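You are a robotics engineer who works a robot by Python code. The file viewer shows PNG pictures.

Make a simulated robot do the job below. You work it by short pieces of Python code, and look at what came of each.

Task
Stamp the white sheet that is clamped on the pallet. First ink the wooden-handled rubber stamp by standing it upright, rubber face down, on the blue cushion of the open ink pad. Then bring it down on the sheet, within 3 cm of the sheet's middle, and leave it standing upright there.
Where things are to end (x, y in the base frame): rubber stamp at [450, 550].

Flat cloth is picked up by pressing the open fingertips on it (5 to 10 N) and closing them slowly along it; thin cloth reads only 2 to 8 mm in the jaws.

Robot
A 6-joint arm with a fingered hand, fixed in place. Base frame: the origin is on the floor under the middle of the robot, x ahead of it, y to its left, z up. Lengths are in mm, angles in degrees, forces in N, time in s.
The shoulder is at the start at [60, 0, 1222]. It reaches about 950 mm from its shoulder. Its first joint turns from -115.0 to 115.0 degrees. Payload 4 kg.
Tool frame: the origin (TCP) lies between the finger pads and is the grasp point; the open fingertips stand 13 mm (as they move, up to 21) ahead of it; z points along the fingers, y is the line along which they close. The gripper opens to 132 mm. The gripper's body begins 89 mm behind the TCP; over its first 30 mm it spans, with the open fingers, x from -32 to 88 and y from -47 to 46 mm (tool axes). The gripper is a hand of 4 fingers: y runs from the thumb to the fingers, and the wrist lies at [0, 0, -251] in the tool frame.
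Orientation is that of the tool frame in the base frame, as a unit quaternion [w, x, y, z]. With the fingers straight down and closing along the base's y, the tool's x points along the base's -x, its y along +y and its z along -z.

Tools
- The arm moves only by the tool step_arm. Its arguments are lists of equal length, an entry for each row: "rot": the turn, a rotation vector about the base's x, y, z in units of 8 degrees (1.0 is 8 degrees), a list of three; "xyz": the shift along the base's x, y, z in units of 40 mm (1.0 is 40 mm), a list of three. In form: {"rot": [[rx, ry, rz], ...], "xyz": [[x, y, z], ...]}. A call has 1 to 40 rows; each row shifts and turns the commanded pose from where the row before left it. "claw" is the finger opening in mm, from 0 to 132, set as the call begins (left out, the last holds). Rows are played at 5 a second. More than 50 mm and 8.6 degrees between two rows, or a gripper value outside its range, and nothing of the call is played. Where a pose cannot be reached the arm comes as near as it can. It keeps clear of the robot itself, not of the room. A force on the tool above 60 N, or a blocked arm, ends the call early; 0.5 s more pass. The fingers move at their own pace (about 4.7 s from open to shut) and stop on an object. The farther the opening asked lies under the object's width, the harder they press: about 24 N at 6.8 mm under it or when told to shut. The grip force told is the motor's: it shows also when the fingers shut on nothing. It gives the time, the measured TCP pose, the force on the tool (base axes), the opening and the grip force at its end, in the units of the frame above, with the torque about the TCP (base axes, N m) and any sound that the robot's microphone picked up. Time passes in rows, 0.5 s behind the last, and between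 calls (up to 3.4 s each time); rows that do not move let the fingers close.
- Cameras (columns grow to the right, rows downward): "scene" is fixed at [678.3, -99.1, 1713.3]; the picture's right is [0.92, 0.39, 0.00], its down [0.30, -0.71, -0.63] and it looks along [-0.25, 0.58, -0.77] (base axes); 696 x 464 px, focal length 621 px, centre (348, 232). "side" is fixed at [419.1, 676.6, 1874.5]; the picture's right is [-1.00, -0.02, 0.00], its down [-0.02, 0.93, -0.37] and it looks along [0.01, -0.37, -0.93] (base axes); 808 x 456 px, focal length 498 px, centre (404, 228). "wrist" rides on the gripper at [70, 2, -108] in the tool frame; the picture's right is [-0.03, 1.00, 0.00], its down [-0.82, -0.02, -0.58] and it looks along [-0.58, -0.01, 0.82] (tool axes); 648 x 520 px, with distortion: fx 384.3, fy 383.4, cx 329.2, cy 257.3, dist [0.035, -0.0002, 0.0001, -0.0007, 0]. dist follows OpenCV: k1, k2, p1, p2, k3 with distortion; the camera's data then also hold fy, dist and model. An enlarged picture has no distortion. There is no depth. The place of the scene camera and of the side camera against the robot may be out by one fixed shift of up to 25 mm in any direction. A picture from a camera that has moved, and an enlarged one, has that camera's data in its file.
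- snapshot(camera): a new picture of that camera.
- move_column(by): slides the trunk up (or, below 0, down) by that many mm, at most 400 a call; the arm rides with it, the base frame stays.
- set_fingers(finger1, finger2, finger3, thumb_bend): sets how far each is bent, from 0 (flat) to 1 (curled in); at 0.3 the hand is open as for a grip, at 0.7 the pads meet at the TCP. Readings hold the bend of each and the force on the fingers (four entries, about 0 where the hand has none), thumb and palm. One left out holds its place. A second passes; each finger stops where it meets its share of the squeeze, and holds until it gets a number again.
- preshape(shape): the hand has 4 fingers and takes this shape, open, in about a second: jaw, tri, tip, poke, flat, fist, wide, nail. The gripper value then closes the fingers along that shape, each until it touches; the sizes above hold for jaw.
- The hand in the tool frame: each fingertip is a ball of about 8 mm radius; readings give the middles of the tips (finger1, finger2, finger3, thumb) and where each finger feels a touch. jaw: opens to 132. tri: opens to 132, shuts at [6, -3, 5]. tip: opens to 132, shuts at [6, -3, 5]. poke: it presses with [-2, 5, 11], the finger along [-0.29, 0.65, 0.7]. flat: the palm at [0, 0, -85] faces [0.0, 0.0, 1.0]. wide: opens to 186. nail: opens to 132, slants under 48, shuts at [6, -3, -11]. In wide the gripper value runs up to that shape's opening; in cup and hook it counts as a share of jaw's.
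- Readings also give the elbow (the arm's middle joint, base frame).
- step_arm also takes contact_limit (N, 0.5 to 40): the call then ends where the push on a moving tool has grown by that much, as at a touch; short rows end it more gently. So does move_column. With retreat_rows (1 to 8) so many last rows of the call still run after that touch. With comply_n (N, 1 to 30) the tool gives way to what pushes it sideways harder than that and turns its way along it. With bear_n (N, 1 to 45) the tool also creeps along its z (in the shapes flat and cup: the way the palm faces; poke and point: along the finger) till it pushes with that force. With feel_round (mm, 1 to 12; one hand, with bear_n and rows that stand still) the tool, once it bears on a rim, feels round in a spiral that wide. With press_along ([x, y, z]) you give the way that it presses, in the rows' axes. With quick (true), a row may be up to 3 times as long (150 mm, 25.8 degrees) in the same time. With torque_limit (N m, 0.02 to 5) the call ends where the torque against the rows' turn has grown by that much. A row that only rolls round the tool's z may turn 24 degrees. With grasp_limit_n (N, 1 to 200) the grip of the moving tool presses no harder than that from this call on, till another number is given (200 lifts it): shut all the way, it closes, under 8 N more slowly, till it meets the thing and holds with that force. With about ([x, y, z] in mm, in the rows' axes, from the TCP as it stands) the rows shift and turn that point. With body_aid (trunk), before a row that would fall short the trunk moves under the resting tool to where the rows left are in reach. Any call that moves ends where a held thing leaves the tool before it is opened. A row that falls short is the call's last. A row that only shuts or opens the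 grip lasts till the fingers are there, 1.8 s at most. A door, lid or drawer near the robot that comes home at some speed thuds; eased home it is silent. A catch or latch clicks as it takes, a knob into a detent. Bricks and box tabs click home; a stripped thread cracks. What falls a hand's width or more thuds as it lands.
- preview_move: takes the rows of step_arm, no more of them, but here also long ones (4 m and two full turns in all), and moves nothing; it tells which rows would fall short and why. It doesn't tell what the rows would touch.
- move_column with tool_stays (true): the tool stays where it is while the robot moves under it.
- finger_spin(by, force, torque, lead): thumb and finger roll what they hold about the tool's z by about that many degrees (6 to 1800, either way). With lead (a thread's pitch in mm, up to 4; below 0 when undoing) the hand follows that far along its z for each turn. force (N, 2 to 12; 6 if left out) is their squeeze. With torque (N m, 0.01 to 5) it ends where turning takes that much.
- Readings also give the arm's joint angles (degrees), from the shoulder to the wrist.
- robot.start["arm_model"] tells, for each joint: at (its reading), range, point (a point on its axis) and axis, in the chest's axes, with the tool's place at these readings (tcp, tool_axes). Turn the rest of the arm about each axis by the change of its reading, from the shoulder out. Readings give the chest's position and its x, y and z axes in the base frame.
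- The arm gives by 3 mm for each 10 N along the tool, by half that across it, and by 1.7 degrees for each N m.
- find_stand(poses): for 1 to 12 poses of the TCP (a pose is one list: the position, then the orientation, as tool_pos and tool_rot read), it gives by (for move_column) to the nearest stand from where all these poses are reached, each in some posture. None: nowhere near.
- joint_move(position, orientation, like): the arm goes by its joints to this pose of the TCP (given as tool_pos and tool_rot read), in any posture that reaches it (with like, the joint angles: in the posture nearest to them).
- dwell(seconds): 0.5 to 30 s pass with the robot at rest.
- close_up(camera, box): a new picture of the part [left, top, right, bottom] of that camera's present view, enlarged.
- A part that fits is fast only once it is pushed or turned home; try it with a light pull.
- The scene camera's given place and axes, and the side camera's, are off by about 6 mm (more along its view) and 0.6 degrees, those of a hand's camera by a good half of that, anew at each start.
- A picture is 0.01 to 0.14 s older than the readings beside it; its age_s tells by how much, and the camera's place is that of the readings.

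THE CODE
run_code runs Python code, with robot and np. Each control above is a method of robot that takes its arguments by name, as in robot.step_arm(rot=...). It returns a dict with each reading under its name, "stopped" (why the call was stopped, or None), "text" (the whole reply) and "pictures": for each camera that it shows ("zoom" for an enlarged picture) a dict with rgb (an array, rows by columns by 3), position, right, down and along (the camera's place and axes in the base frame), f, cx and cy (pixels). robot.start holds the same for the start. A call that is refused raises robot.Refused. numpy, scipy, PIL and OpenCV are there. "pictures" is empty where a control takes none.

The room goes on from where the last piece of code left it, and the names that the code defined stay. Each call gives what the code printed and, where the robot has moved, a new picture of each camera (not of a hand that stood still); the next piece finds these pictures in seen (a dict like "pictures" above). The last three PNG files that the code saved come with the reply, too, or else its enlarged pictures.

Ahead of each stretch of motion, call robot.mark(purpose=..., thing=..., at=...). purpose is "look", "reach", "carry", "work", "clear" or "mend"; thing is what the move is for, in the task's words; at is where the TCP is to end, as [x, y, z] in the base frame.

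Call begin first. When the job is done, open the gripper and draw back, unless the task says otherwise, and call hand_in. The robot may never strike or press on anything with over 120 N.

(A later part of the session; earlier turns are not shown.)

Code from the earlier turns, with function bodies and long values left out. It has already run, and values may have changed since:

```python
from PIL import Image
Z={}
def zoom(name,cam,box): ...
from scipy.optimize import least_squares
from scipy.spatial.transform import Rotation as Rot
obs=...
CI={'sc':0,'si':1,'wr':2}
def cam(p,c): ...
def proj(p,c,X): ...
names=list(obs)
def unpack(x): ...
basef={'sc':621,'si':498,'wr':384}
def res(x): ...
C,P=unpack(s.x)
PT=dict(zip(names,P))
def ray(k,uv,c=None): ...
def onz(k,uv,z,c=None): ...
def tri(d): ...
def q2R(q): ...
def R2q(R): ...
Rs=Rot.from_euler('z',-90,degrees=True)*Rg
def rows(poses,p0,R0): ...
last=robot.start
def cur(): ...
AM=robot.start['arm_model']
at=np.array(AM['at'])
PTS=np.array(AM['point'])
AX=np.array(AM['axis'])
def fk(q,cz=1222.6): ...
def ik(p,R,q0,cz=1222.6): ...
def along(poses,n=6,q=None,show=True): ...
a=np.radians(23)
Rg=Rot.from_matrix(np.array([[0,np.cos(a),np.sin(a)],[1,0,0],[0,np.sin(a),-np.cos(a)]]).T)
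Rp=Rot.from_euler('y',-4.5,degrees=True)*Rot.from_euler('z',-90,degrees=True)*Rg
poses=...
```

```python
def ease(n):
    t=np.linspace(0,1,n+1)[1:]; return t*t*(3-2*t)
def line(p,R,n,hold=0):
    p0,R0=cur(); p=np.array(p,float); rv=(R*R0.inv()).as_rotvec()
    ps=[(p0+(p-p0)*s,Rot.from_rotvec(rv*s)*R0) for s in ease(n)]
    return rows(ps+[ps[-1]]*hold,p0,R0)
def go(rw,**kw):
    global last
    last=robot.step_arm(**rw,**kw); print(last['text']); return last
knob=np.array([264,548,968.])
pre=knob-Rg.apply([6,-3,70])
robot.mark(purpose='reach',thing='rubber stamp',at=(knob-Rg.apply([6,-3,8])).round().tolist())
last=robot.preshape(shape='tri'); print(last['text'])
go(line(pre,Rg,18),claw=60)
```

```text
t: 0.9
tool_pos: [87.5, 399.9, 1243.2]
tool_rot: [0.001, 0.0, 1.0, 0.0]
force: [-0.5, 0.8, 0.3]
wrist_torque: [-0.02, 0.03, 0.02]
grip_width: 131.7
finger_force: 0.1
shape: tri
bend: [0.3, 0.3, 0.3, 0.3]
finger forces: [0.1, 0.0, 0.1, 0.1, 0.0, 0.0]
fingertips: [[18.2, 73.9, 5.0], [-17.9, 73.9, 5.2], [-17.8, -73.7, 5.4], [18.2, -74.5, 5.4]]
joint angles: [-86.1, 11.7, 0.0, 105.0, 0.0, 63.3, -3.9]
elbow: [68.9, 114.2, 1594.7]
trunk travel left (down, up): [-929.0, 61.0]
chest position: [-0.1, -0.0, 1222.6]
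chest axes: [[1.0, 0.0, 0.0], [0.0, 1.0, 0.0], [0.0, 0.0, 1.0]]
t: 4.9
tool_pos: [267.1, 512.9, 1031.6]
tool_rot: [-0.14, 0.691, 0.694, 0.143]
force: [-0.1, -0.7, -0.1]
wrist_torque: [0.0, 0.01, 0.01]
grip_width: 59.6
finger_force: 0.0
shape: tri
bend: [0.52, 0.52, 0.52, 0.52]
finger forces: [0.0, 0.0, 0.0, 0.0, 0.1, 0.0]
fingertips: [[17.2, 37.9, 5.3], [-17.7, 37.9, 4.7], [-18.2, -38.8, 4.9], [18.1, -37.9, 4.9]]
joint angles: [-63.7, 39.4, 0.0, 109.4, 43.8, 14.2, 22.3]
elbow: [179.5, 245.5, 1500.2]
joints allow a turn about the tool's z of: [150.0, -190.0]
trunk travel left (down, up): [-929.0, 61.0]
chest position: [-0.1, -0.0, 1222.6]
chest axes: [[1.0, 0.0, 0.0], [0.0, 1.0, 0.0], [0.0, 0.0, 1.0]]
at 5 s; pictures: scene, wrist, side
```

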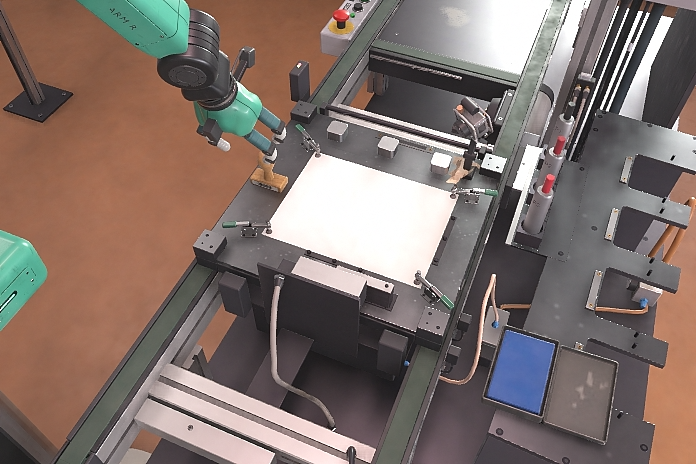

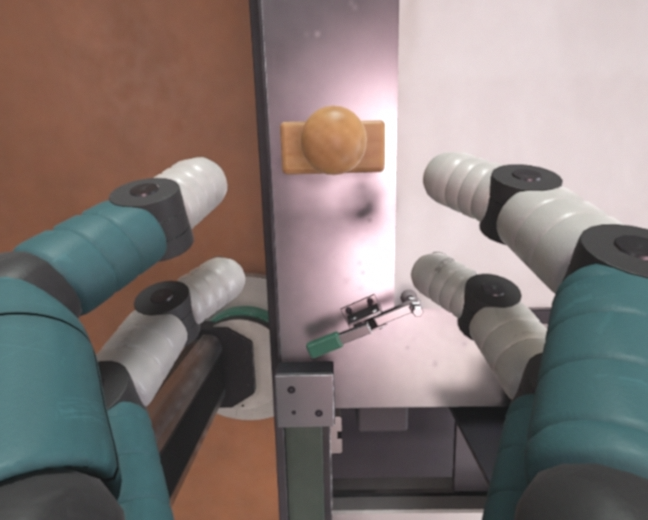

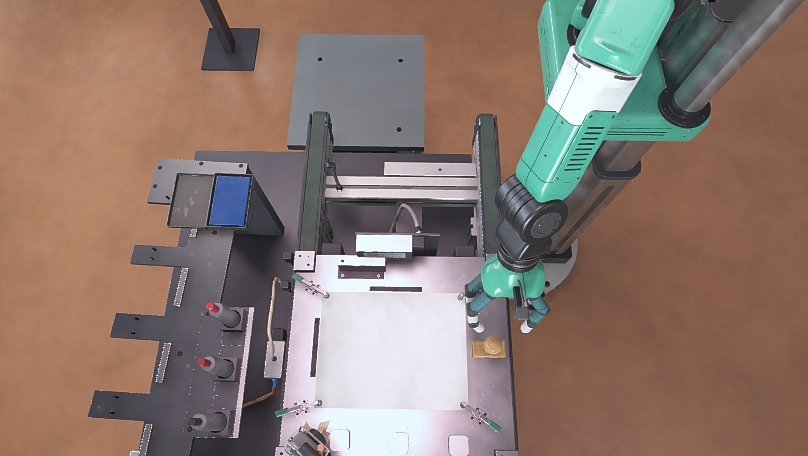

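```python
L1=last
zoom('wr1_stamp','wrist',[268,90,398,194])
zoom('wr1_tips','wrist',[140,100,520,405])
zoom('si1_tips','side',[450,295,560,365]);
```

```text
wr1_stamp (520, 648, 3) {'position': array([ 268. ,  535.3, 1158.6]), 'right': array([ 1., -0., -0.]), 'down': array([-0. , -1. ,  0.2]), 'along': array([-0. , -0.2, -1. ]), 'f': 1919.7, 'cx': 304.8, 'cy': 833.9, 'age_s': 0.047}
wr1_tips (520, 648, 3) {'position': array([ 268. ,  535.3, 1158.6]), 'right': array([ 1., -0., -0.]), 'down': array([-0. , -1. ,  0.2]), 'along': array([-0. , -0.2, -1. ]), 'f': 656.9, 'cx': 322.2, 'cy': 267.9, 'age_s': 0.047}
si1_tips (456, 808, 3) {'position': array([ 419.1,  676.6, 1874.5]), 'right': array([-1., -0.,  0.]), 'down': array([-0. ,  0.9, -0.4]), 'along': array([ 0. , -0.4, -0.9]), 'f': 3246.6, 'cx': -253.9, 'cy': -436.5, 'age_s': 0.033}
at 5 s; pictures: wr1_stamp.png, wr1_tips.png, si1_tips.png
```

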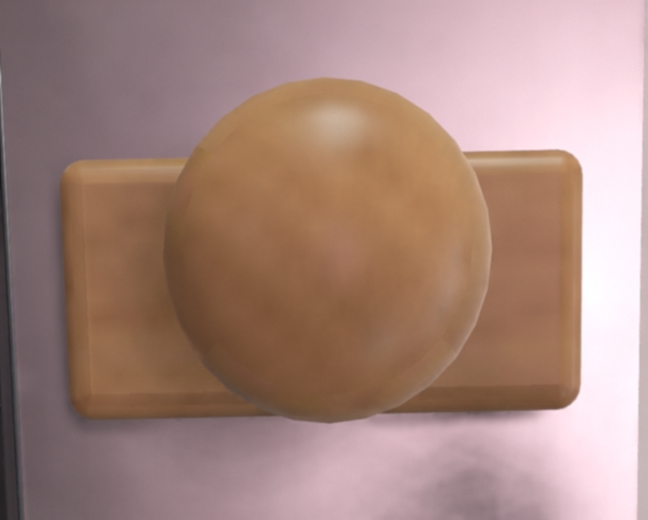

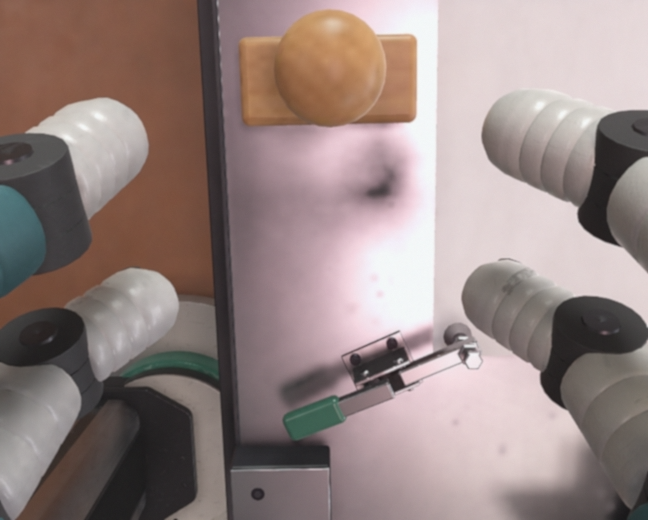

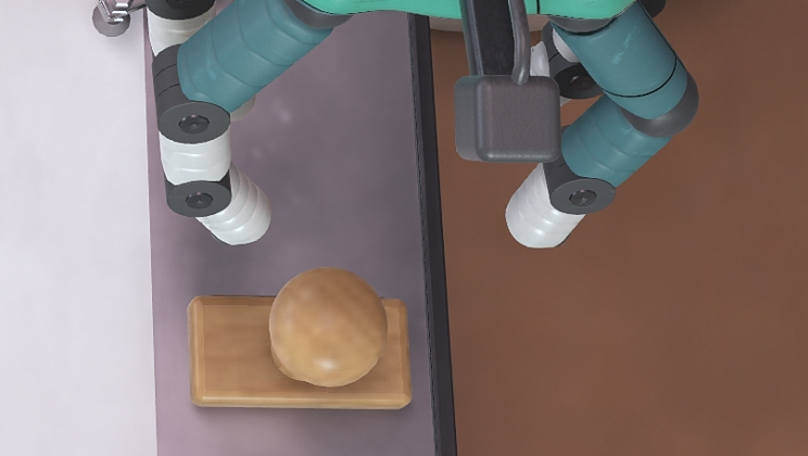

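```python
TOOL={k:(np.array(robot.start['tool_pos']),q2R(robot.start['tool_rot'])) for k in Z if k.startswith('wr_')}
for k in ('wr1_stamp','wr1_tips'): TOOL[k]=cur()
p1,R1=cur(); tips=p1+R1.apply(np.array(L1['fingertips']))
known=[('wr1_tips',(526,133),tips[0],1.5),('wr1_tips',(499,299),tips[1],1.5),('wr1_tips',(141,304),tips[2],1.5),('wr1_tips',(104,141),tips[3],1.5),
       ('si1_tips',(241,215),tips[0],.5),('si1_tips',(535,219),tips[3],.5)]
obs['knob']['wr1_stamp']=(328,254)
obs['k1']={'sc_stamp':(190,287),'si_stamp':(512,206),'wr_stamp':(232,123),'wr1_stamp':(91,395)}
obs['k2']={'sc_stamp':(381,342),'si_stamp':(283,203),'wr_stamp':(201,359),'wr1_stamp':(560,385)}
obs['k3']={'sc_stamp':(233,221),'si_stamp':(516,308),'wr_stamp':(368,119),'wr1_stamp':(83,183)}
obs['k4']={'sc_stamp':(421,279),'si_stamp':(287,306),'wr1_stamp':(561,172)}
obs['foot']={'sc_sheet':(84,279),'si_sheet':(602,70),'wr1_tips':(456,336)}
def ceff(k,C):
    c=C[CI[k[:2]]]
    if k[:2]=='wr':
        R=TOOL[k][1]; return np.r_[R.apply(c[:3]),R.apply(c[3:])]
    return c
def solve():
    global C,PT,names
    names=list(obs)
    def res(x):
        C,P=unpack(x); r=[]
        for n,X in zip(names,P):
            for k,uv in obs[n].items():
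                sg=0.4 if not (k[:2]=='wr' and k[2]!='_') else 1.2
                if n[0] in 'kp' and n!='knob': sg*=2
                r+=list((proj(Z[k],ceff(k,C),X)-uv)/(Z[k]['f']/basef[k[:2]])/sg)
        for k,uv,X,sg in known: r+=list((proj(Z[k],ceff(k,C),X)-uv)/(Z[k]['f']/basef[k[:2]])/sg)
        c=x[:18].reshape(3,6)
        r+=list(c[:2,:3].ravel()/4)+list(c[:2,3:].ravel()/0.4)+list(c[2,:3]/2.2)+list(c[2,3:]/0.25)+list(x[18:21]/12)
        return np.array(r)
    x0=np.r_[np.zeros(21),np.concatenate([PT.get(n,np.array([300,500,920.])) for n in names])]
    s=least_squares(res,x0,method='lm');C,P=unpack(s.x);PT=dict(zip(names,P))
    sd=np.sqrt(np.diag(np.linalg.inv(s.jac.T@s.jac)))[21:].reshape(-1,3)
    print(s.cost,np.round(C,2).tolist())
    for n,X,e in zip(names,P,sd): print(n,X,e)
    for k,uv,X,sg in known: print(k,proj(Z[k],ceff(k,C),X)-uv)
    print('sheet',np.mean([PT[k] for k in 'ABCD'],0),'pad',np.mean([PT[k] for k in ['p1','p2','p3','p4']],0))
def ray(k,uv,c=None):
    p=Z[k]; o,R=cam(p,ceff(k,C))
    d=np.array([(uv[0]-p['cx'])/p['f'],(uv[1]-p['cy'])/p['f'],1])@R
    return o,d/np.linalg.norm(d)
solve()
for k,r in (('sc_stamp',61),('si_stamp',69),('wr_stamp',85),('wr1_stamp',164)):
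    o,R=cam(Z[k],ceff(k,C)); print(k,'knob dia',2*r/Z[k]['f']*((PT['knob']-o)@R[2]))
print('knob in tool',R1.inv().apply(PT['knob']-p1))
```

```text
26.91061615988628 [[10.69, -8.9, -3.16, 0.02, -0.58, -0.41], [9.66, 0.77, -12.47, 0.49, 0.1, -0.16], [-3.17, 0.57, 3.37, -0.09, 0.06, -0.07]]
A [310.9 440.4 900.1] [0.7 0.6 1.9]
B [310.8 657.  899.6] [0.7 0.9 2. ]
C [590.5 657.  900. ] [1.4 1.3 2.6]
D [591.4 440.5 900.1] [1.4 1.  2.4]
knob [270.4 549.2 960.5] [0.4 0.5 1.6]
p1 [ 726.1  347.1 1011.5] [2.2 1.6 2.9]
p2 [ 787.3  348.2 1017.4] [2.4 1.6 2.7]
p3 [ 787.8  249.1 1017.8] [2.5 1.7 2.7]
p4 [ 726.3  248.8 1012.8] [2.2 1.7 3. ]
s1 [ 752.1  217.8 1000.7] [2.3 1.5 2.5]
br [ 819.   363.6 1006.2] [2.4 1.5 2.6]
s2 [ 782.2  357.2 1000.4] [2.5 1.5 2.6]
s3 [ 829.9  214.1 1001. ] [2.8 1.8 2.8]
s4 [ 908.6  224.4 1000.9] [3.1 2.  3. ]
s5 [ 910.4  264.3 1000.9] [2.9 1.8 2.9]
b1 [402.  434.3 905.1] [0.8 0.7 2. ]
b2 [447.  434.2 905.5] [0.9 0.7 2.1]
b3 [492.1 434.4 904.8] [1.1 0.8 2.2]
b4 [597.1 499.6 905.4] [1.4 1.  2.4]
b5 [597.3 547.9 904.8] [1.4 1.1 2.5]
b6 [597.2 595.7 905.1] [1.4 1.2 2.5]
k1 [242.6 535.4 915.3] [0.8 0.8 2.2]
k2 [299.  536.1 916.7] [0.8 0.8 2.2]
k3 [242.3 561.3 916.5] [0.8 0.9 2.2]
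k4 [298.5 561.3 916.6] [0.9 1.  2.7]
foot [320.5 450.  901.2] [0.6 0.6 1.9]
wr1_tips [0.2 4.1]
wr1_tips [ 2.1 -6. ]
wr1_tips [-3.3 -2.5]
wr1_tips [1.1 2. ]
si1_tips [-3.8 -2. ]
si1_tips [ 1.2 -0. ]
sheet [450.9 548.8 900. ] pad [ 756.9  298.3 1014.9]
sc_stamp knob dia 31.539384726167107
si_stamp knob dia 32.286169164345274
wr_stamp knob dia 33.1857369966915
wr1_stamp knob dia 31.7830057554444
knob in tool [ 5.5  3.1 79.6]
at 5 s; pictures: none, as the robot has not moved
```

```python
knob=np.array([270.3,549.4,960.5])
g=knob-Rg.apply([0,0,3])
robot.mark(purpose='reach',thing='rubber stamp',at=g.round().tolist())
go(line(g,Rg,9),claw=36)
p,R=cur(); kt=R.inv().apply(knob-p); print('knob in tool',kt)
if last['stopped'] is None and abs(kt[0])<2 and abs(kt[1])<2:
    go(dict(xyz=[[0,0,0]]*4,rot=[[0,0,0]]*4),claw=0,grasp_limit_n=14)
zoom('sc2','scene',[200,110,340,210]);zoom('si2','side',[440,305,540,380]);
```

```text
t: 7.0
tool_pos: [269.4, 550.2, 962.0]
tool_rot: [-0.14, 0.695, 0.692, 0.138]
force: [-0.3, 0.5, -0.3]
wrist_torque: [-0.01, 0.03, -0.03]
grip_width: 35.9
finger_force: 0.0
shape: tri
bend: [0.59, 0.59, 0.59, 0.59]
finger forces: [0.1, 0.0, 0.1, 0.0, 0.0, 0.0]
fingertips: [[17.3, 26.0, 4.5], [-17.5, 25.2, 4.5], [-18.2, -26.7, 5.0], [17.9, -26.2, 5.6]]
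joint angles: [-65.1, 50.6, 0.0, 101.2, 52.4, 12.0, 15.4]
elbow: [195.6, 296.6, 1440.3]
joints allow a turn about the tool's z of: [160.0, -190.0]
trunk travel left (down, up): [-929.0, 61.0]
chest position: [-0.1, 0.1, 1222.6]
chest axes: [[1.0, 0.0, 0.0], [0.0, 1.0, -0.0001], [0.0, 0.0001, 1.0]]
knob in tool [-1.3  0.9  1.1]
t: 9.6
tool_pos: [269.5, 550.0, 962.1]
tool_rot: [-0.14, 0.695, 0.691, 0.139]
force: [0.0, 0.6, -0.1]
mean force: [-0.09, 0.13, 0.28]
wrist_torque: [-0.01, -0.02, 0.0]
grip_width: 0.9
finger_force: 10.4
shape: tri
bend: [0.71, 0.69, 0.69, 0.71]
finger forces: [12.6, 9.6, 10.8, 0.1, 0.0, 0.0]
fingertips: [[17.6, 7.1, 4.8], [-18.2, 9.5, 5.6], [-17.6, -8.3, 5.7], [18.5, -5.6, 3.9]]
touch: [[14.6, 2.8, 3.2], [-13.7, 7.4, 4.2], [-13.9, -7.2, 4.9], -]
joint angles: [-65.1, 50.6, 0.0, 101.3, 52.5, 12.0, 15.2]
elbow: [195.6, 296.6, 1440.3]
joints allow a turn about the tool's z of: [160.0, -190.0]
trunk travel left (down, up): [-929.0, 61.0]
chest position: [-0.1, -0.0, 1222.6]
chest axes: [[1.0, 0.0, 0.0], [0.0, 1.0, 0.0], [0.0, 0.0, 1.0]]
sc2 (464, 696, 3) {'position': array([ 678.3,  -99.1, 1713.3]), 'right': array([0.9, 0.4, 0. ]), 'down': array([ 0.3, -0.7, -0.6]), 'along': array([-0.2,  0.6, -0.8]), 'f': 2883.2, 'cx': 709.9, 'cy': 566.1, 'age_s': 0.031}
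si2 (456, 808, 3) {'position': array([ 419.1,  676.6, 1874.5]), 'right': array([-1., -0.,  0.]), 'down': array([-0. ,  0.9, -0.4]), 'along': array([ 0. , -0.4, -0.9]), 'f': 3030.1, 'cx': -118.9, 'cy': -468.2, 'age_s': 0.039}
at 10 s; pictures: scene, wrist, side, sc2.png, si2.png
```

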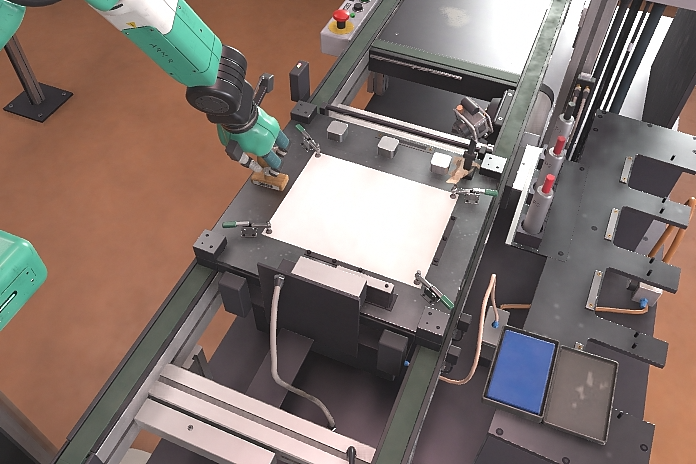

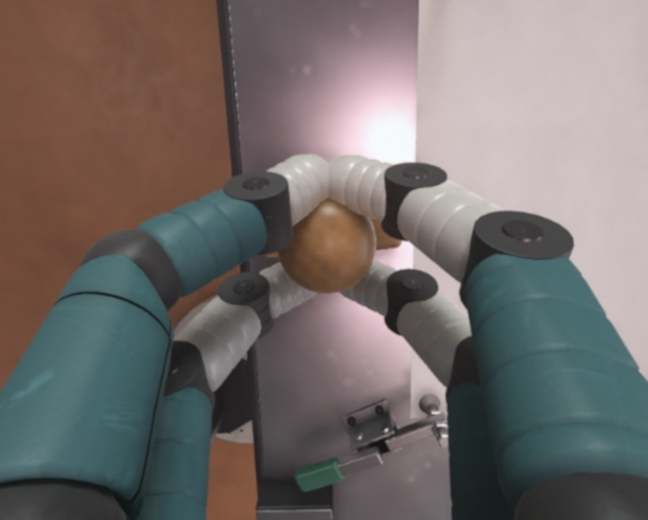

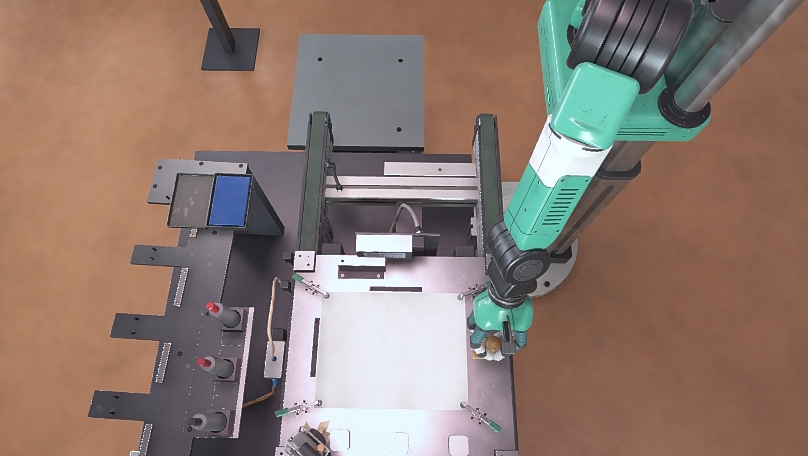

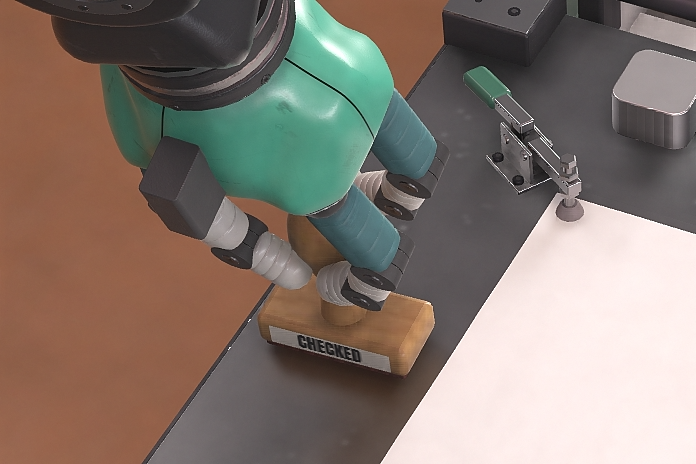

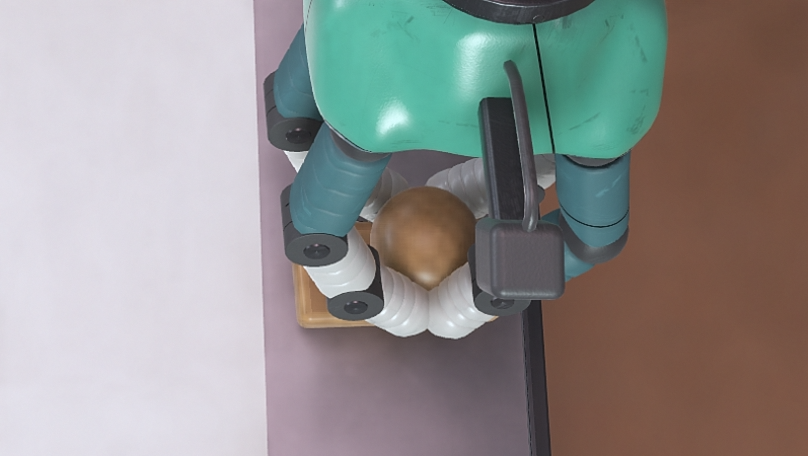

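```python
L2=last
old={k:Z[k] for k in ('sc_stamp','si_stamp')}
zoom('sc2b','scene',[230,135,320,205]);zoom('si2b','side',[450,315,530,375]);zoom('wr2','wrist',[225,140,435,325]);TOOL['wr2']=cur()
print(proj(Z['wr2'],ceff('wr2',C),PT['knob']))
p,R=cur()
print(proj(Z['wr2'],ceff('wr2',C),p+R.apply(last['fingertips'])))
```

```text
sc2b (464, 696, 3) {'position': array([ 678.3,  -99.1, 1713.3]), 'right': array([0.9, 0.4, 0. ]), 'down': array([ 0.3, -0.7, -0.6]), 'along': array([-0.2,  0.6, -0.8]), 'f': 4118.8, 'cx': 831.9, 'cy': 643.0, 'age_s': 0.031}
si2b (456, 808, 3) {'position': array([ 419.1,  676.6, 1874.5]), 'right': array([-1., -0.,  0.]), 'down': array([-0. ,  0.9, -0.4]), 'along': array([ 0. , -0.4, -0.9]), 'f': 3787.7, 'cx': -249.6, 'cy': -661.2, 'age_s': 0.039}
wr2 (520, 648, 3) {'position': array([ 271.9,  572.1, 1088.6]), 'right': array([ 1., -0., -0.]), 'down': array([-0. , -1. ,  0.2]), 'along': array([-0. , -0.2, -1. ]), 'f': 1079.6, 'cx': 321.5, 'cy': 329.1, 'age_s': 0.019}
[323.3 279. ]
[[376.2 112.7]
 [393.2 369.6]
 [254.6 367.9]
 [258.7 110.9]]
at 10 s; pictures: sc2b.png, si2b.png, wr2.png
```

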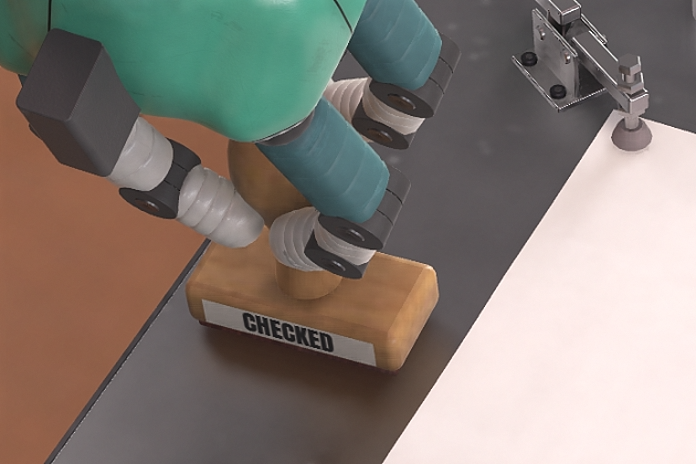

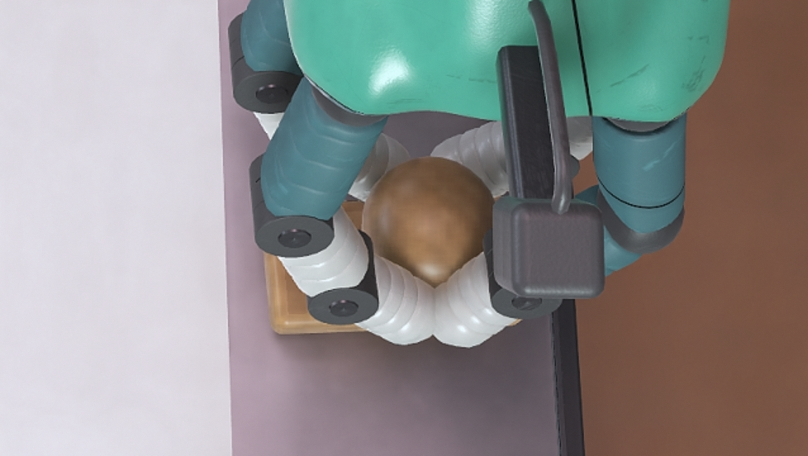

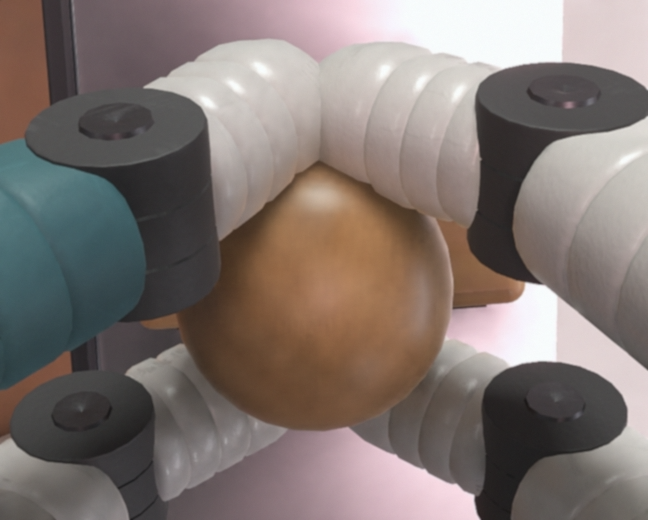

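```python
def ony(k,uv,y):
    o,d=ray(k,uv); return o+d*(y-o[1])/d[1]
K0=PT['knob'].copy()
print('block centre',np.mean([PT[k] for k in ('k1','k2','k3','k4')],0))
LAB=[ony('sc_stamp',uv,533.2) for uv in ((198,299),(365,353),(366,375),(200,320))]
print(np.array(LAB))
def near(k,uv,X):
    o,d=ray(k,uv); return o+d*((X-o)@d)
def fitpose(F,K,R):
    def f(x):
        Rr=Rot.from_rotvec(np.radians(x[3:]))*R;r=[]
        for k,uv,X in F:
            o,d=ray(k,uv);v=K+x[:3]+Rr.apply(X-K0)-o;r+=list(v-d*(v@d))
        return r
    s=least_squares(f,np.zeros(6));print('res',np.linalg.norm(s.fun.reshape(-1,3),axis=1))
    return K+s.x[:3],Rot.from_rotvec(np.radians(s.x[3:]))*R
F=[('sc2b',uv,X) for uv,X in zip(((202,299),(373,344),(375,367),(205,321)),LAB)]
F+=[('sc2b',(388,334),near('sc_stamp',(381,342),PT['k2'])),('sc2b',(426,265),near('sc_stamp',(421,279),PT['k4'])),
    ('si2b',(291,316),near('si_stamp',(287,306),PT['k4'])),('si2b',(431,226),near('si_stamp',(430,229),K0)),
    ('wr2',(316,293),K0),('wr2',(505,283),PT['k2'])]
K2,RS2=fitpose(F,K0,Rot.identity())
p,R=cur()
print(K2,np.degrees(RS2.as_rotvec()),'knob in tool',R.inv().apply(K2-p))
im=[Image.fromarray(Z[k]['rgb']).crop(b).resize((900,600),Image.LANCZOS) for k,b in (('sc_stamp',(160,200,460,400)),('sc2b',(160,200,460,400)),('si_stamp',(250,150,550,350)),('si2b',(250,150,550,350)))]
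W=Image.new('RGB',(1800,1200))
for i,m in enumerate(im): W.paste(m,(900*(i%2),600*(i//2)))
W.save('cmp.png')
```

```text
block centre [270.6 548.5 916.3]
[[246.2 533.2 914.2]
 [295.8 533.2 914.1]
 [295.3 533.2 905.4]
 [245.7 533.2 905.9]]
res [0.2 0.6 0.1 0.6 0.1 0.8 1.  0.6 0.5 1.1]
[269.7 548.  960.5] [ 4.5 -0.6  2.6] knob in tool [-2.4  0.2  0.7]
at 10 s; pictures: cmp.png
```

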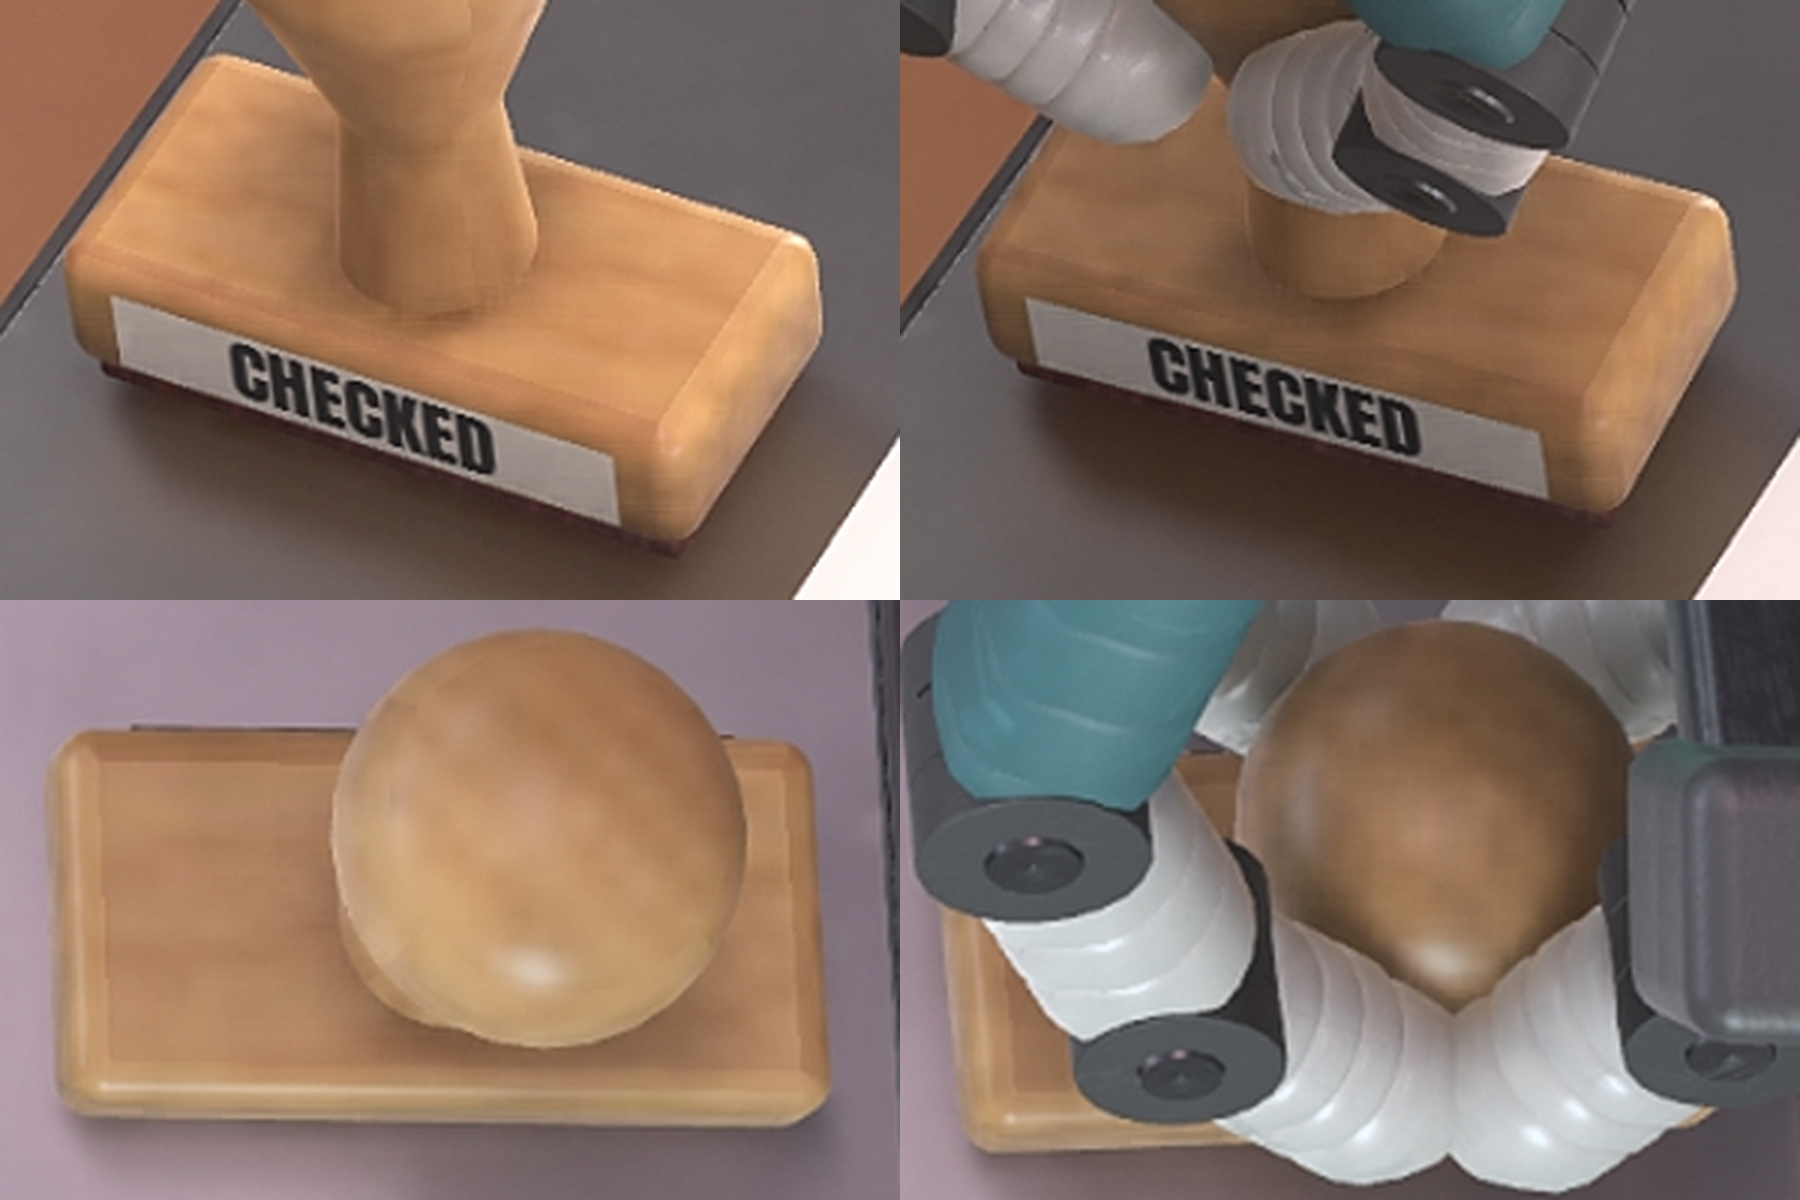

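```python
p,R=cur()
kt=R.inv().apply(K2-p); Rst=R.inv()*RS2   # stamp in tool
H=60.5
def tool_for(face,Rstamp):
    Rt=Rstamp*Rst.inv(); return np.array(face)+Rstamp.apply([0,0,H])-Rt.apply(kt),Rt
RSp=Rot.from_euler('y',-4.7,degrees=True)*Rot.from_euler('z',-89,degrees=True)
face=np.array([763,298.3,1015.4])
tp,Rtp=tool_for(face,RSp); nrm=RSp.apply([0,0,1]); hov=tp+32*nrm
print(tp,hov,Rtp.apply([0,0,1]).round(3).tolist())
def bez(P,R,n,r0=0.04,r1=0.97):
    p0,R0=cur();P=[p0]+[np.array(x,float) for x in P];rv=(R*R0.inv()).as_rotvec()
    u=np.linspace(0,1,600)[:,None]
    B=(1-u)**3*P[0]+3*u*(1-u)**2*P[1]+3*u*u*(1-u)*P[2]+u**3*P[3]
    S=np.r_[0,np.cumsum(np.linalg.norm(np.diff(B,axis=0),axis=1))];S/=S[-1]
    ps=[]
    for s in ease(n):
        w=np.clip((s-r0)/(r1-r0),0,1)
        ps.append((np.array([np.interp(s,S,B[:,i]) for i in range(3)]),Rot.from_rotvec(rv*w)*R0))
    return ps
ps=bez([p+[0,0,135],[500,450,1135],hov],Rtp,28)
along(ps,1)
rw=rows(ps,*cur())
print(np.linalg.norm(rw['xyz'],axis=1).max()*40,np.linalg.norm(rw['rot'],axis=1).max()*8)
print(robot.preview_move(**rows(ps+[(tp-5*nrm,Rtp)],*cur()))['text'])
```

```text
[ 760.   298.4 1077.3] [ 757.4  298.4 1109.2] [0.39, -0.0, -0.921]
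   [269.5 550.  964.4] [-65.2  50.3   0.  101.4  51.9  12.   16. ] 0.0
   [269.8 549.8 971.1] [-65.1  49.5   0.  101.5  49.3  12.4  18.5] 0.0
   [271.2 549.3 981.7] [-64.9  48.3   0.  101.5  45.6  13.3  22.2] 0.0
   [274.7 547.7 995.6] [-64.8  46.6   0.  101.8  40.7  13.9  28.5] 0.0
   [ 281.7  544.6 1011.6] [-64.4  44.6   0.  102.1  34.6  14.4  36.8] 0.0
   [ 292.8  539.6 1028.5] [-63.6  42.6   0.  102.2  28.6  15.2  45.3] 0.0
   [ 308.3  532.6 1044.6] [-62.3  40.8   0.  102.2  23.   16.3  53.1] 0.0
   [ 327.7  523.6 1059.2] [-60.6  39.2   0.  101.9  18.3  17.5  60.1] 0.0
   [ 350.2  513.1 1072. ] [-58.6  38.    0.  101.3  14.1  18.8  66.5] 0.0
   [ 375.   501.3 1082.8] [-56.3  37.2   0.  100.4  10.5  20.1  72.3] 0.0
   [ 401.7  488.5 1091.7] [-53.9  36.7   0.   99.1   7.2  21.5  77.8] 0.0
   [ 429.6  474.8 1099. ] [-51.4  36.7   0.   97.5   4.3  23.   83. ] 0.0
   [ 458.4  460.5 1104.8] [-48.9  37.    0.   95.5   1.6  24.5  87.9] 0.0
   [ 487.5  445.8 1109.3] [-46.3  37.7   0.   93.1  -0.8  26.3  92.7] 0.0
   [ 516.7  430.9 1112.5] [-43.9  38.7   0.   90.2  -3.   28.2  97.2] 0.0
   [ 545.6  415.9 1114.8] [-41.6  40.1   0.   86.9  -5.   30.2 101.5] 0.0
   [ 573.8  401.  1116.1] [-39.4  41.7   0.   83.2  -6.7  32.5 105.6] 0.0
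   [ 601.1  386.4 1116.7] [-37.3  43.6   0.   79.1  -8.2  35.  109.3] 0.0
   [ 627.1  372.3 1116.7] [-35.4  45.7   0.   74.7  -9.4  37.6 112.7] 0.0
   [ 651.5  358.8 1116.2] [-33.7  48.1   0.   69.9 -10.4  40.4 115.7] 0.0
   [ 674.1  346.2 1115.3] [-32.1  50.5   0.   64.8 -11.2  43.4 118.4] 0.0
   [ 694.6  334.7 1114.2] [-30.8  53.1   0.   59.5 -11.8  46.5 120.6] 0.0
   [ 712.6  324.4 1113.1] [-29.6  55.8   0.   54.  -12.2  49.7 122.5] 0.0
   [ 728.   315.5 1111.9] [-28.6  58.4   0.   48.6 -12.5  52.9 123.9] 0.0
   [ 740.5  308.3 1110.8] [-27.9  60.9   0.   43.3 -12.7  55.9 124.9] 0.0
   [ 749.7  302.9 1109.9] [-27.1  62.7   0.   39.6 -12.2  57.7 123.8] 0.0
   [ 755.4  299.5 1109.4] [-26.6  63.9   0.   37.  -11.8  58.9 122.9] 0.0
   [ 757.4  298.4 1109.2] [-26.5  64.3   0.   36.  -11.7  59.4 122.6] 0.0
32.949989487813774 5.263906101901612
every row is in reach
fingertips at the last pose, as now bent (base frame): [[779.0, 291.0, 1074.0], [746.0, 289.0, 1060.0], [747.0, 308.0, 1061.0], [780.0, 303.0, 1076.0]]
at 10 s; pictures: scene, wrist, side
```

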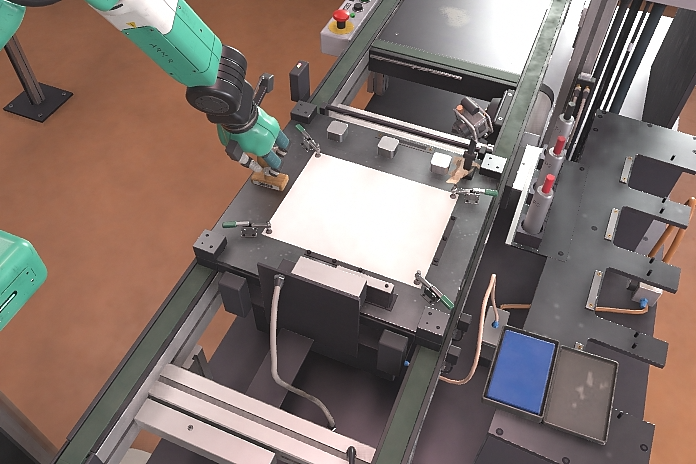

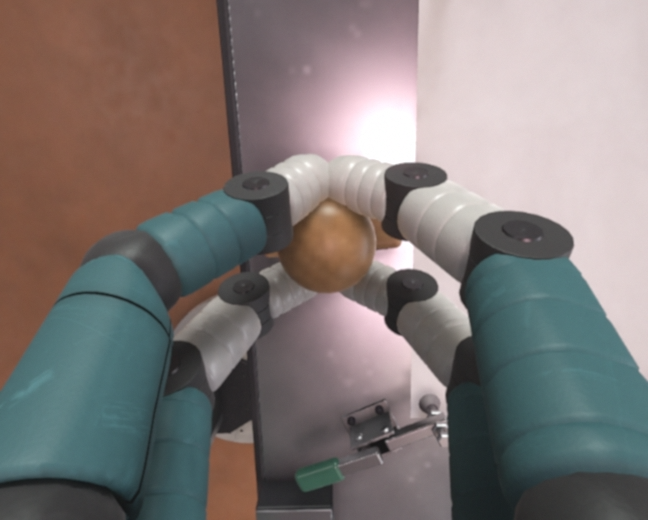

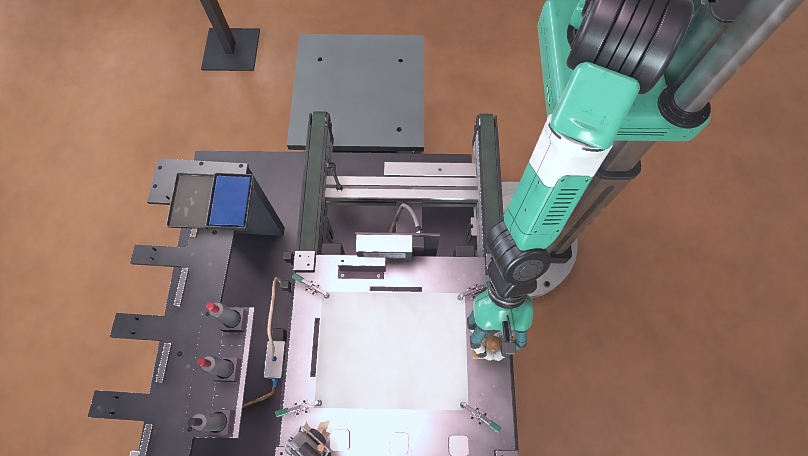

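```python
robot.mark(purpose='carry',thing='rubber stamp to the blue cushion of the ink pad',at=tp.round().tolist())
go(rw)
zoom('sc3','scene',[470,305,610,425]);zoom('si3','side',[175,150,285,235]);zoom('wr3','wrist',[165,70,495,335]);TOOL['wr3']=cur()
```

```text
t: 15.6
tool_pos: [758.4, 297.7, 1109.8]
tool_rot: [-0.006, 0.979, -0.016, 0.202]
force: [0.2, 0.6, -0.6]
wrist_torque: [0.01, 0.01, 0.03]
grip_width: 0.9
finger_force: 10.0
shape: tri
bend: [0.71, 0.69, 0.69, 0.71]
finger forces: [12.4, 9.4, 10.7, 0.0, 0.1, 0.1]
fingertips: [[17.6, 7.1, 4.8], [-18.2, 9.5, 5.6], [-17.6, -8.3, 5.7], [18.5, -5.6, 3.9]]
touch: [[14.7, 2.4, 4.7], [-14.1, 7.0, 3.8], [-13.1, -6.5, 5.1], -]
joint angles: [-26.4, 63.8, 0.0, 37.1, -11.5, 58.4, 122.6]
elbow: [386.8, 161.1, 1362.6]
joints allow a turn about the tool's z of: [50.0, -290.0]
trunk travel left (down, up): [-929.0, 61.0]
chest position: [0.1, -0.0, 1222.6]
chest axes: [[1.0, 0.0, -0.0002], [0.0, 1.0, 0.0], [0.0002, 0.0, 1.0]]
sc3 (464, 696, 3) {'position': array([ 678.3,  -99.1, 1713.3]), 'right': array([0.9, 0.4, 0. ]), 'down': array([ 0.3, -0.7, -0.6]), 'along': array([-0.2,  0.6, -0.8]), 'f': 2402.7, 'cx': -394.4, 'cy': -282.3, 'age_s': 0.022}
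si3 (456, 808, 3) {'position': array([ 419.1,  676.6, 1874.5]), 'right': array([-1., -0.,  0.]), 'down': array([-0. ,  0.9, -0.4]), 'along': array([ 0. , -0.4, -0.9]), 'f': 2673.6, 'cx': 1337.5, 'cy': 418.4, 'age_s': 0.029}
wr3 (520, 648, 3) {'position': array([ 778.6,  292.9, 1237. ]), 'right': array([-0.1, -1. , -0. ]), 'down': array([-1. ,  0. ,  0.2]), 'along': array([-0.2,  0. , -1. ]), 'f': 756.7, 'cx': 322.1, 'cy': 366.5, 'age_s': 0.043}
at 16 s; pictures: scene, wrist, side, sc3.png, si3.png, wr3.png
```

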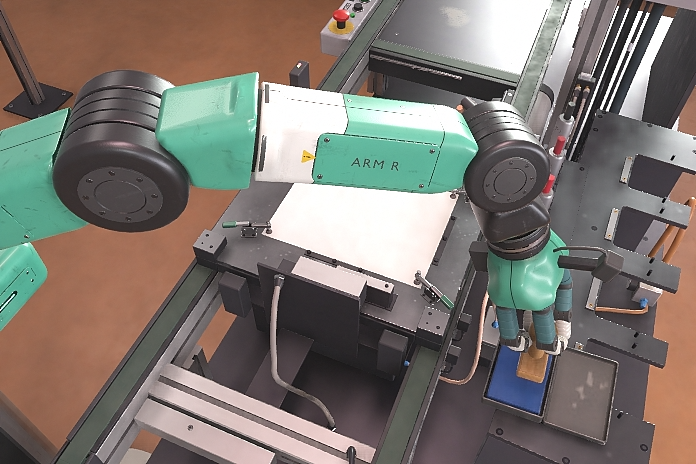

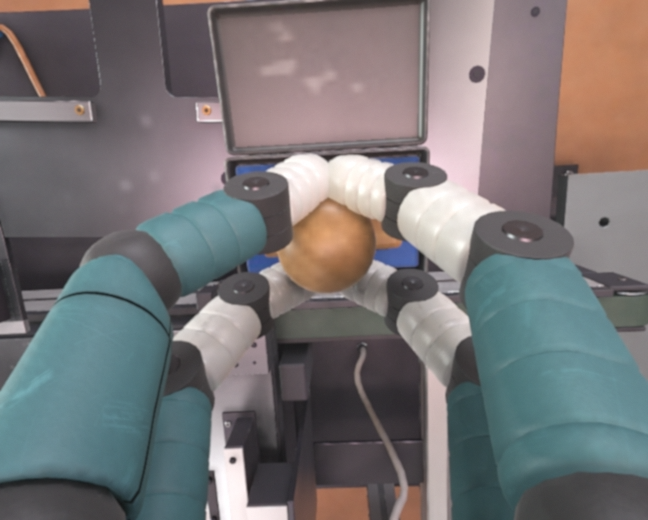

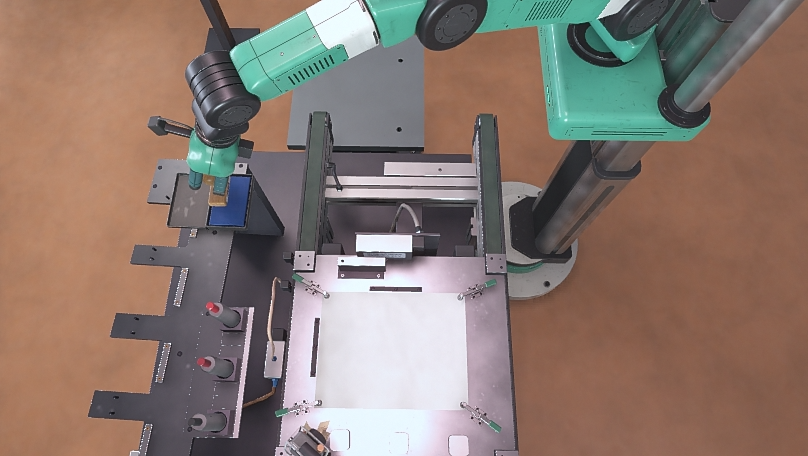

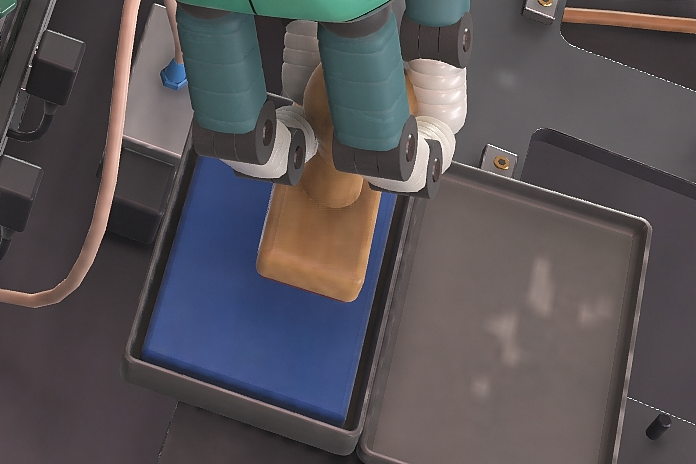

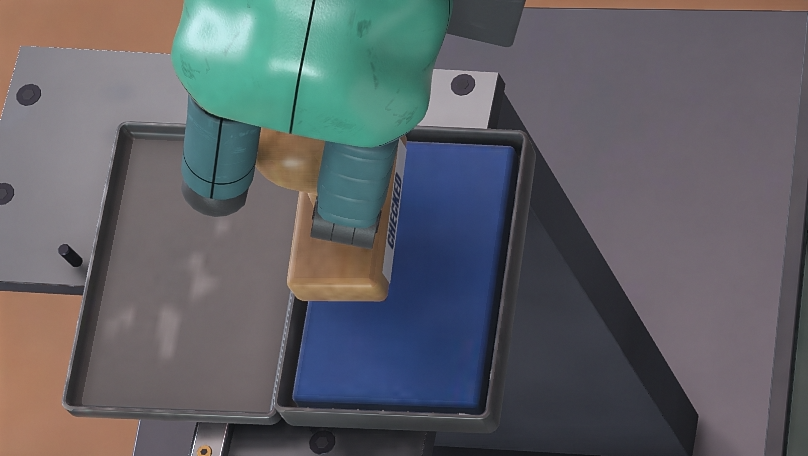

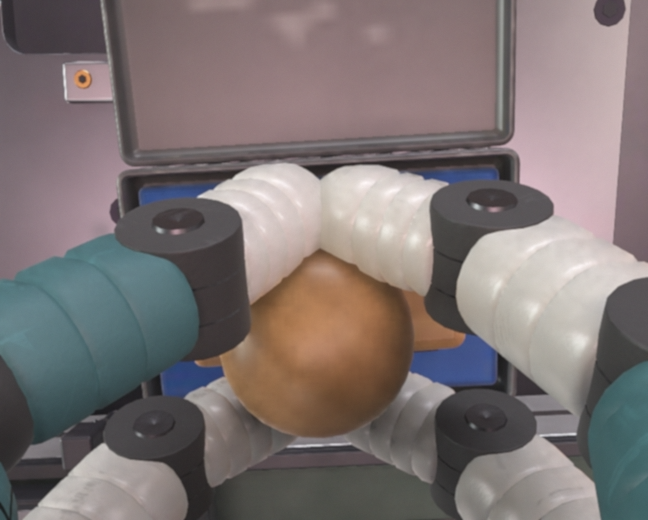

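```python
from PIL import ImageDraw
print('pad corners by wrist', [ (k,onz('wr3',uv,PT[k][2]).round(1).tolist(),PT[k].round(1).tolist()) for k,uv in (('p2',(139,187)),('p3',(498,167)),('p4',(497,383)),('p1',(162,396)),('br',(83,78)))])
for k,uv in (('p2',(139,187)),('p3',(498,167)),('p4',(497,383)),('p1',(162,396)),('br',(83,78))):
    print(k,tri({**obs[k],'wr3':uv}))
def stamp_pose():
    p,R=cur(); return p+R.apply(kt),R*Rst
def overlay(k,K,RS,sc=2):
    im=Image.fromarray(Z[k]['rgb']);im=im.resize((im.width*sc,im.height*sc),Image.LANCZOS);d=ImageDraw.Draw(im)
    for poly,col in (([PT[n] for n in ('k1','k2','k4','k3')],'red'),(LAB,'lime'),([K0+[sx*29,sy*13.5,-H] for sx,sy in ((-1,-1),(1,-1),(1,1),(-1,1))],'yellow')):
        uv=proj(Z[k],ceff(k,C),K+RS.apply(np.array(poly)-K0))*sc
        d.line([tuple(x) for x in np.r_[uv,uv[:1]]],fill=col)
    o,Rc=cam(Z[k],ceff(k,C));u=proj(Z[k],ceff(k,C),K)*sc;r=16*Z[k]['f']/((K-o)@Rc[2])*sc
    d.ellipse([u[0]-r,u[1]-r,u[0]+r,u[1]+r],outline='cyan')
    im.save('ov_'+k+'.png')
K3,RS3=stamp_pose();print(K3,RS3.apply([0,0,1]).round(3).tolist(),K3-RS3.apply([0,0,H]))
for k in ('sc3','si3','wr3'): overlay(k,K3,RS3)
```

```text
pad corners by wrist [('p2', [784.7, 349.1, 1017.4], [787.3, 348.2, 1017.4]), ('p3', [784.8, 249.8, 1017.8], [787.8, 249.1, 1017.8]), ('p4', [722.9, 249.3, 1012.8], [726.3, 248.8, 1012.8]), ('p1', [723.1, 349.9, 1011.5], [726.1, 347.1, 1011.5]), ('br', [816.1, 364.9, 1006.2], [819.0, 363.6, 1006.2])]
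p2 (array([ 786.2,  348.3, 1018. ]), [1.3, 0.4, 0.1, 1.6])
p3 (array([ 786.6,  249.3, 1018.2]), [1.3, 0.9, 0.8, 1.9])
p4 (array([ 725. ,  249.1, 1014.1]), [1.6, 0.4, 1.9])
p1 (array([ 724.9,  347.8, 1013.1]), [2.2, 0.8, 2.0])
br (array([ 817.8,  363.9, 1006.8]), [1.2, 0.9, 0.3, 2.0])
[ 756.4  297.6 1108.2] [-0.088, -0.005, 0.996] [ 761.8  297.9 1047.9]
at 16 s; pictures: ov_sc3.png, ov_si3.png, ov_wr3.png
```

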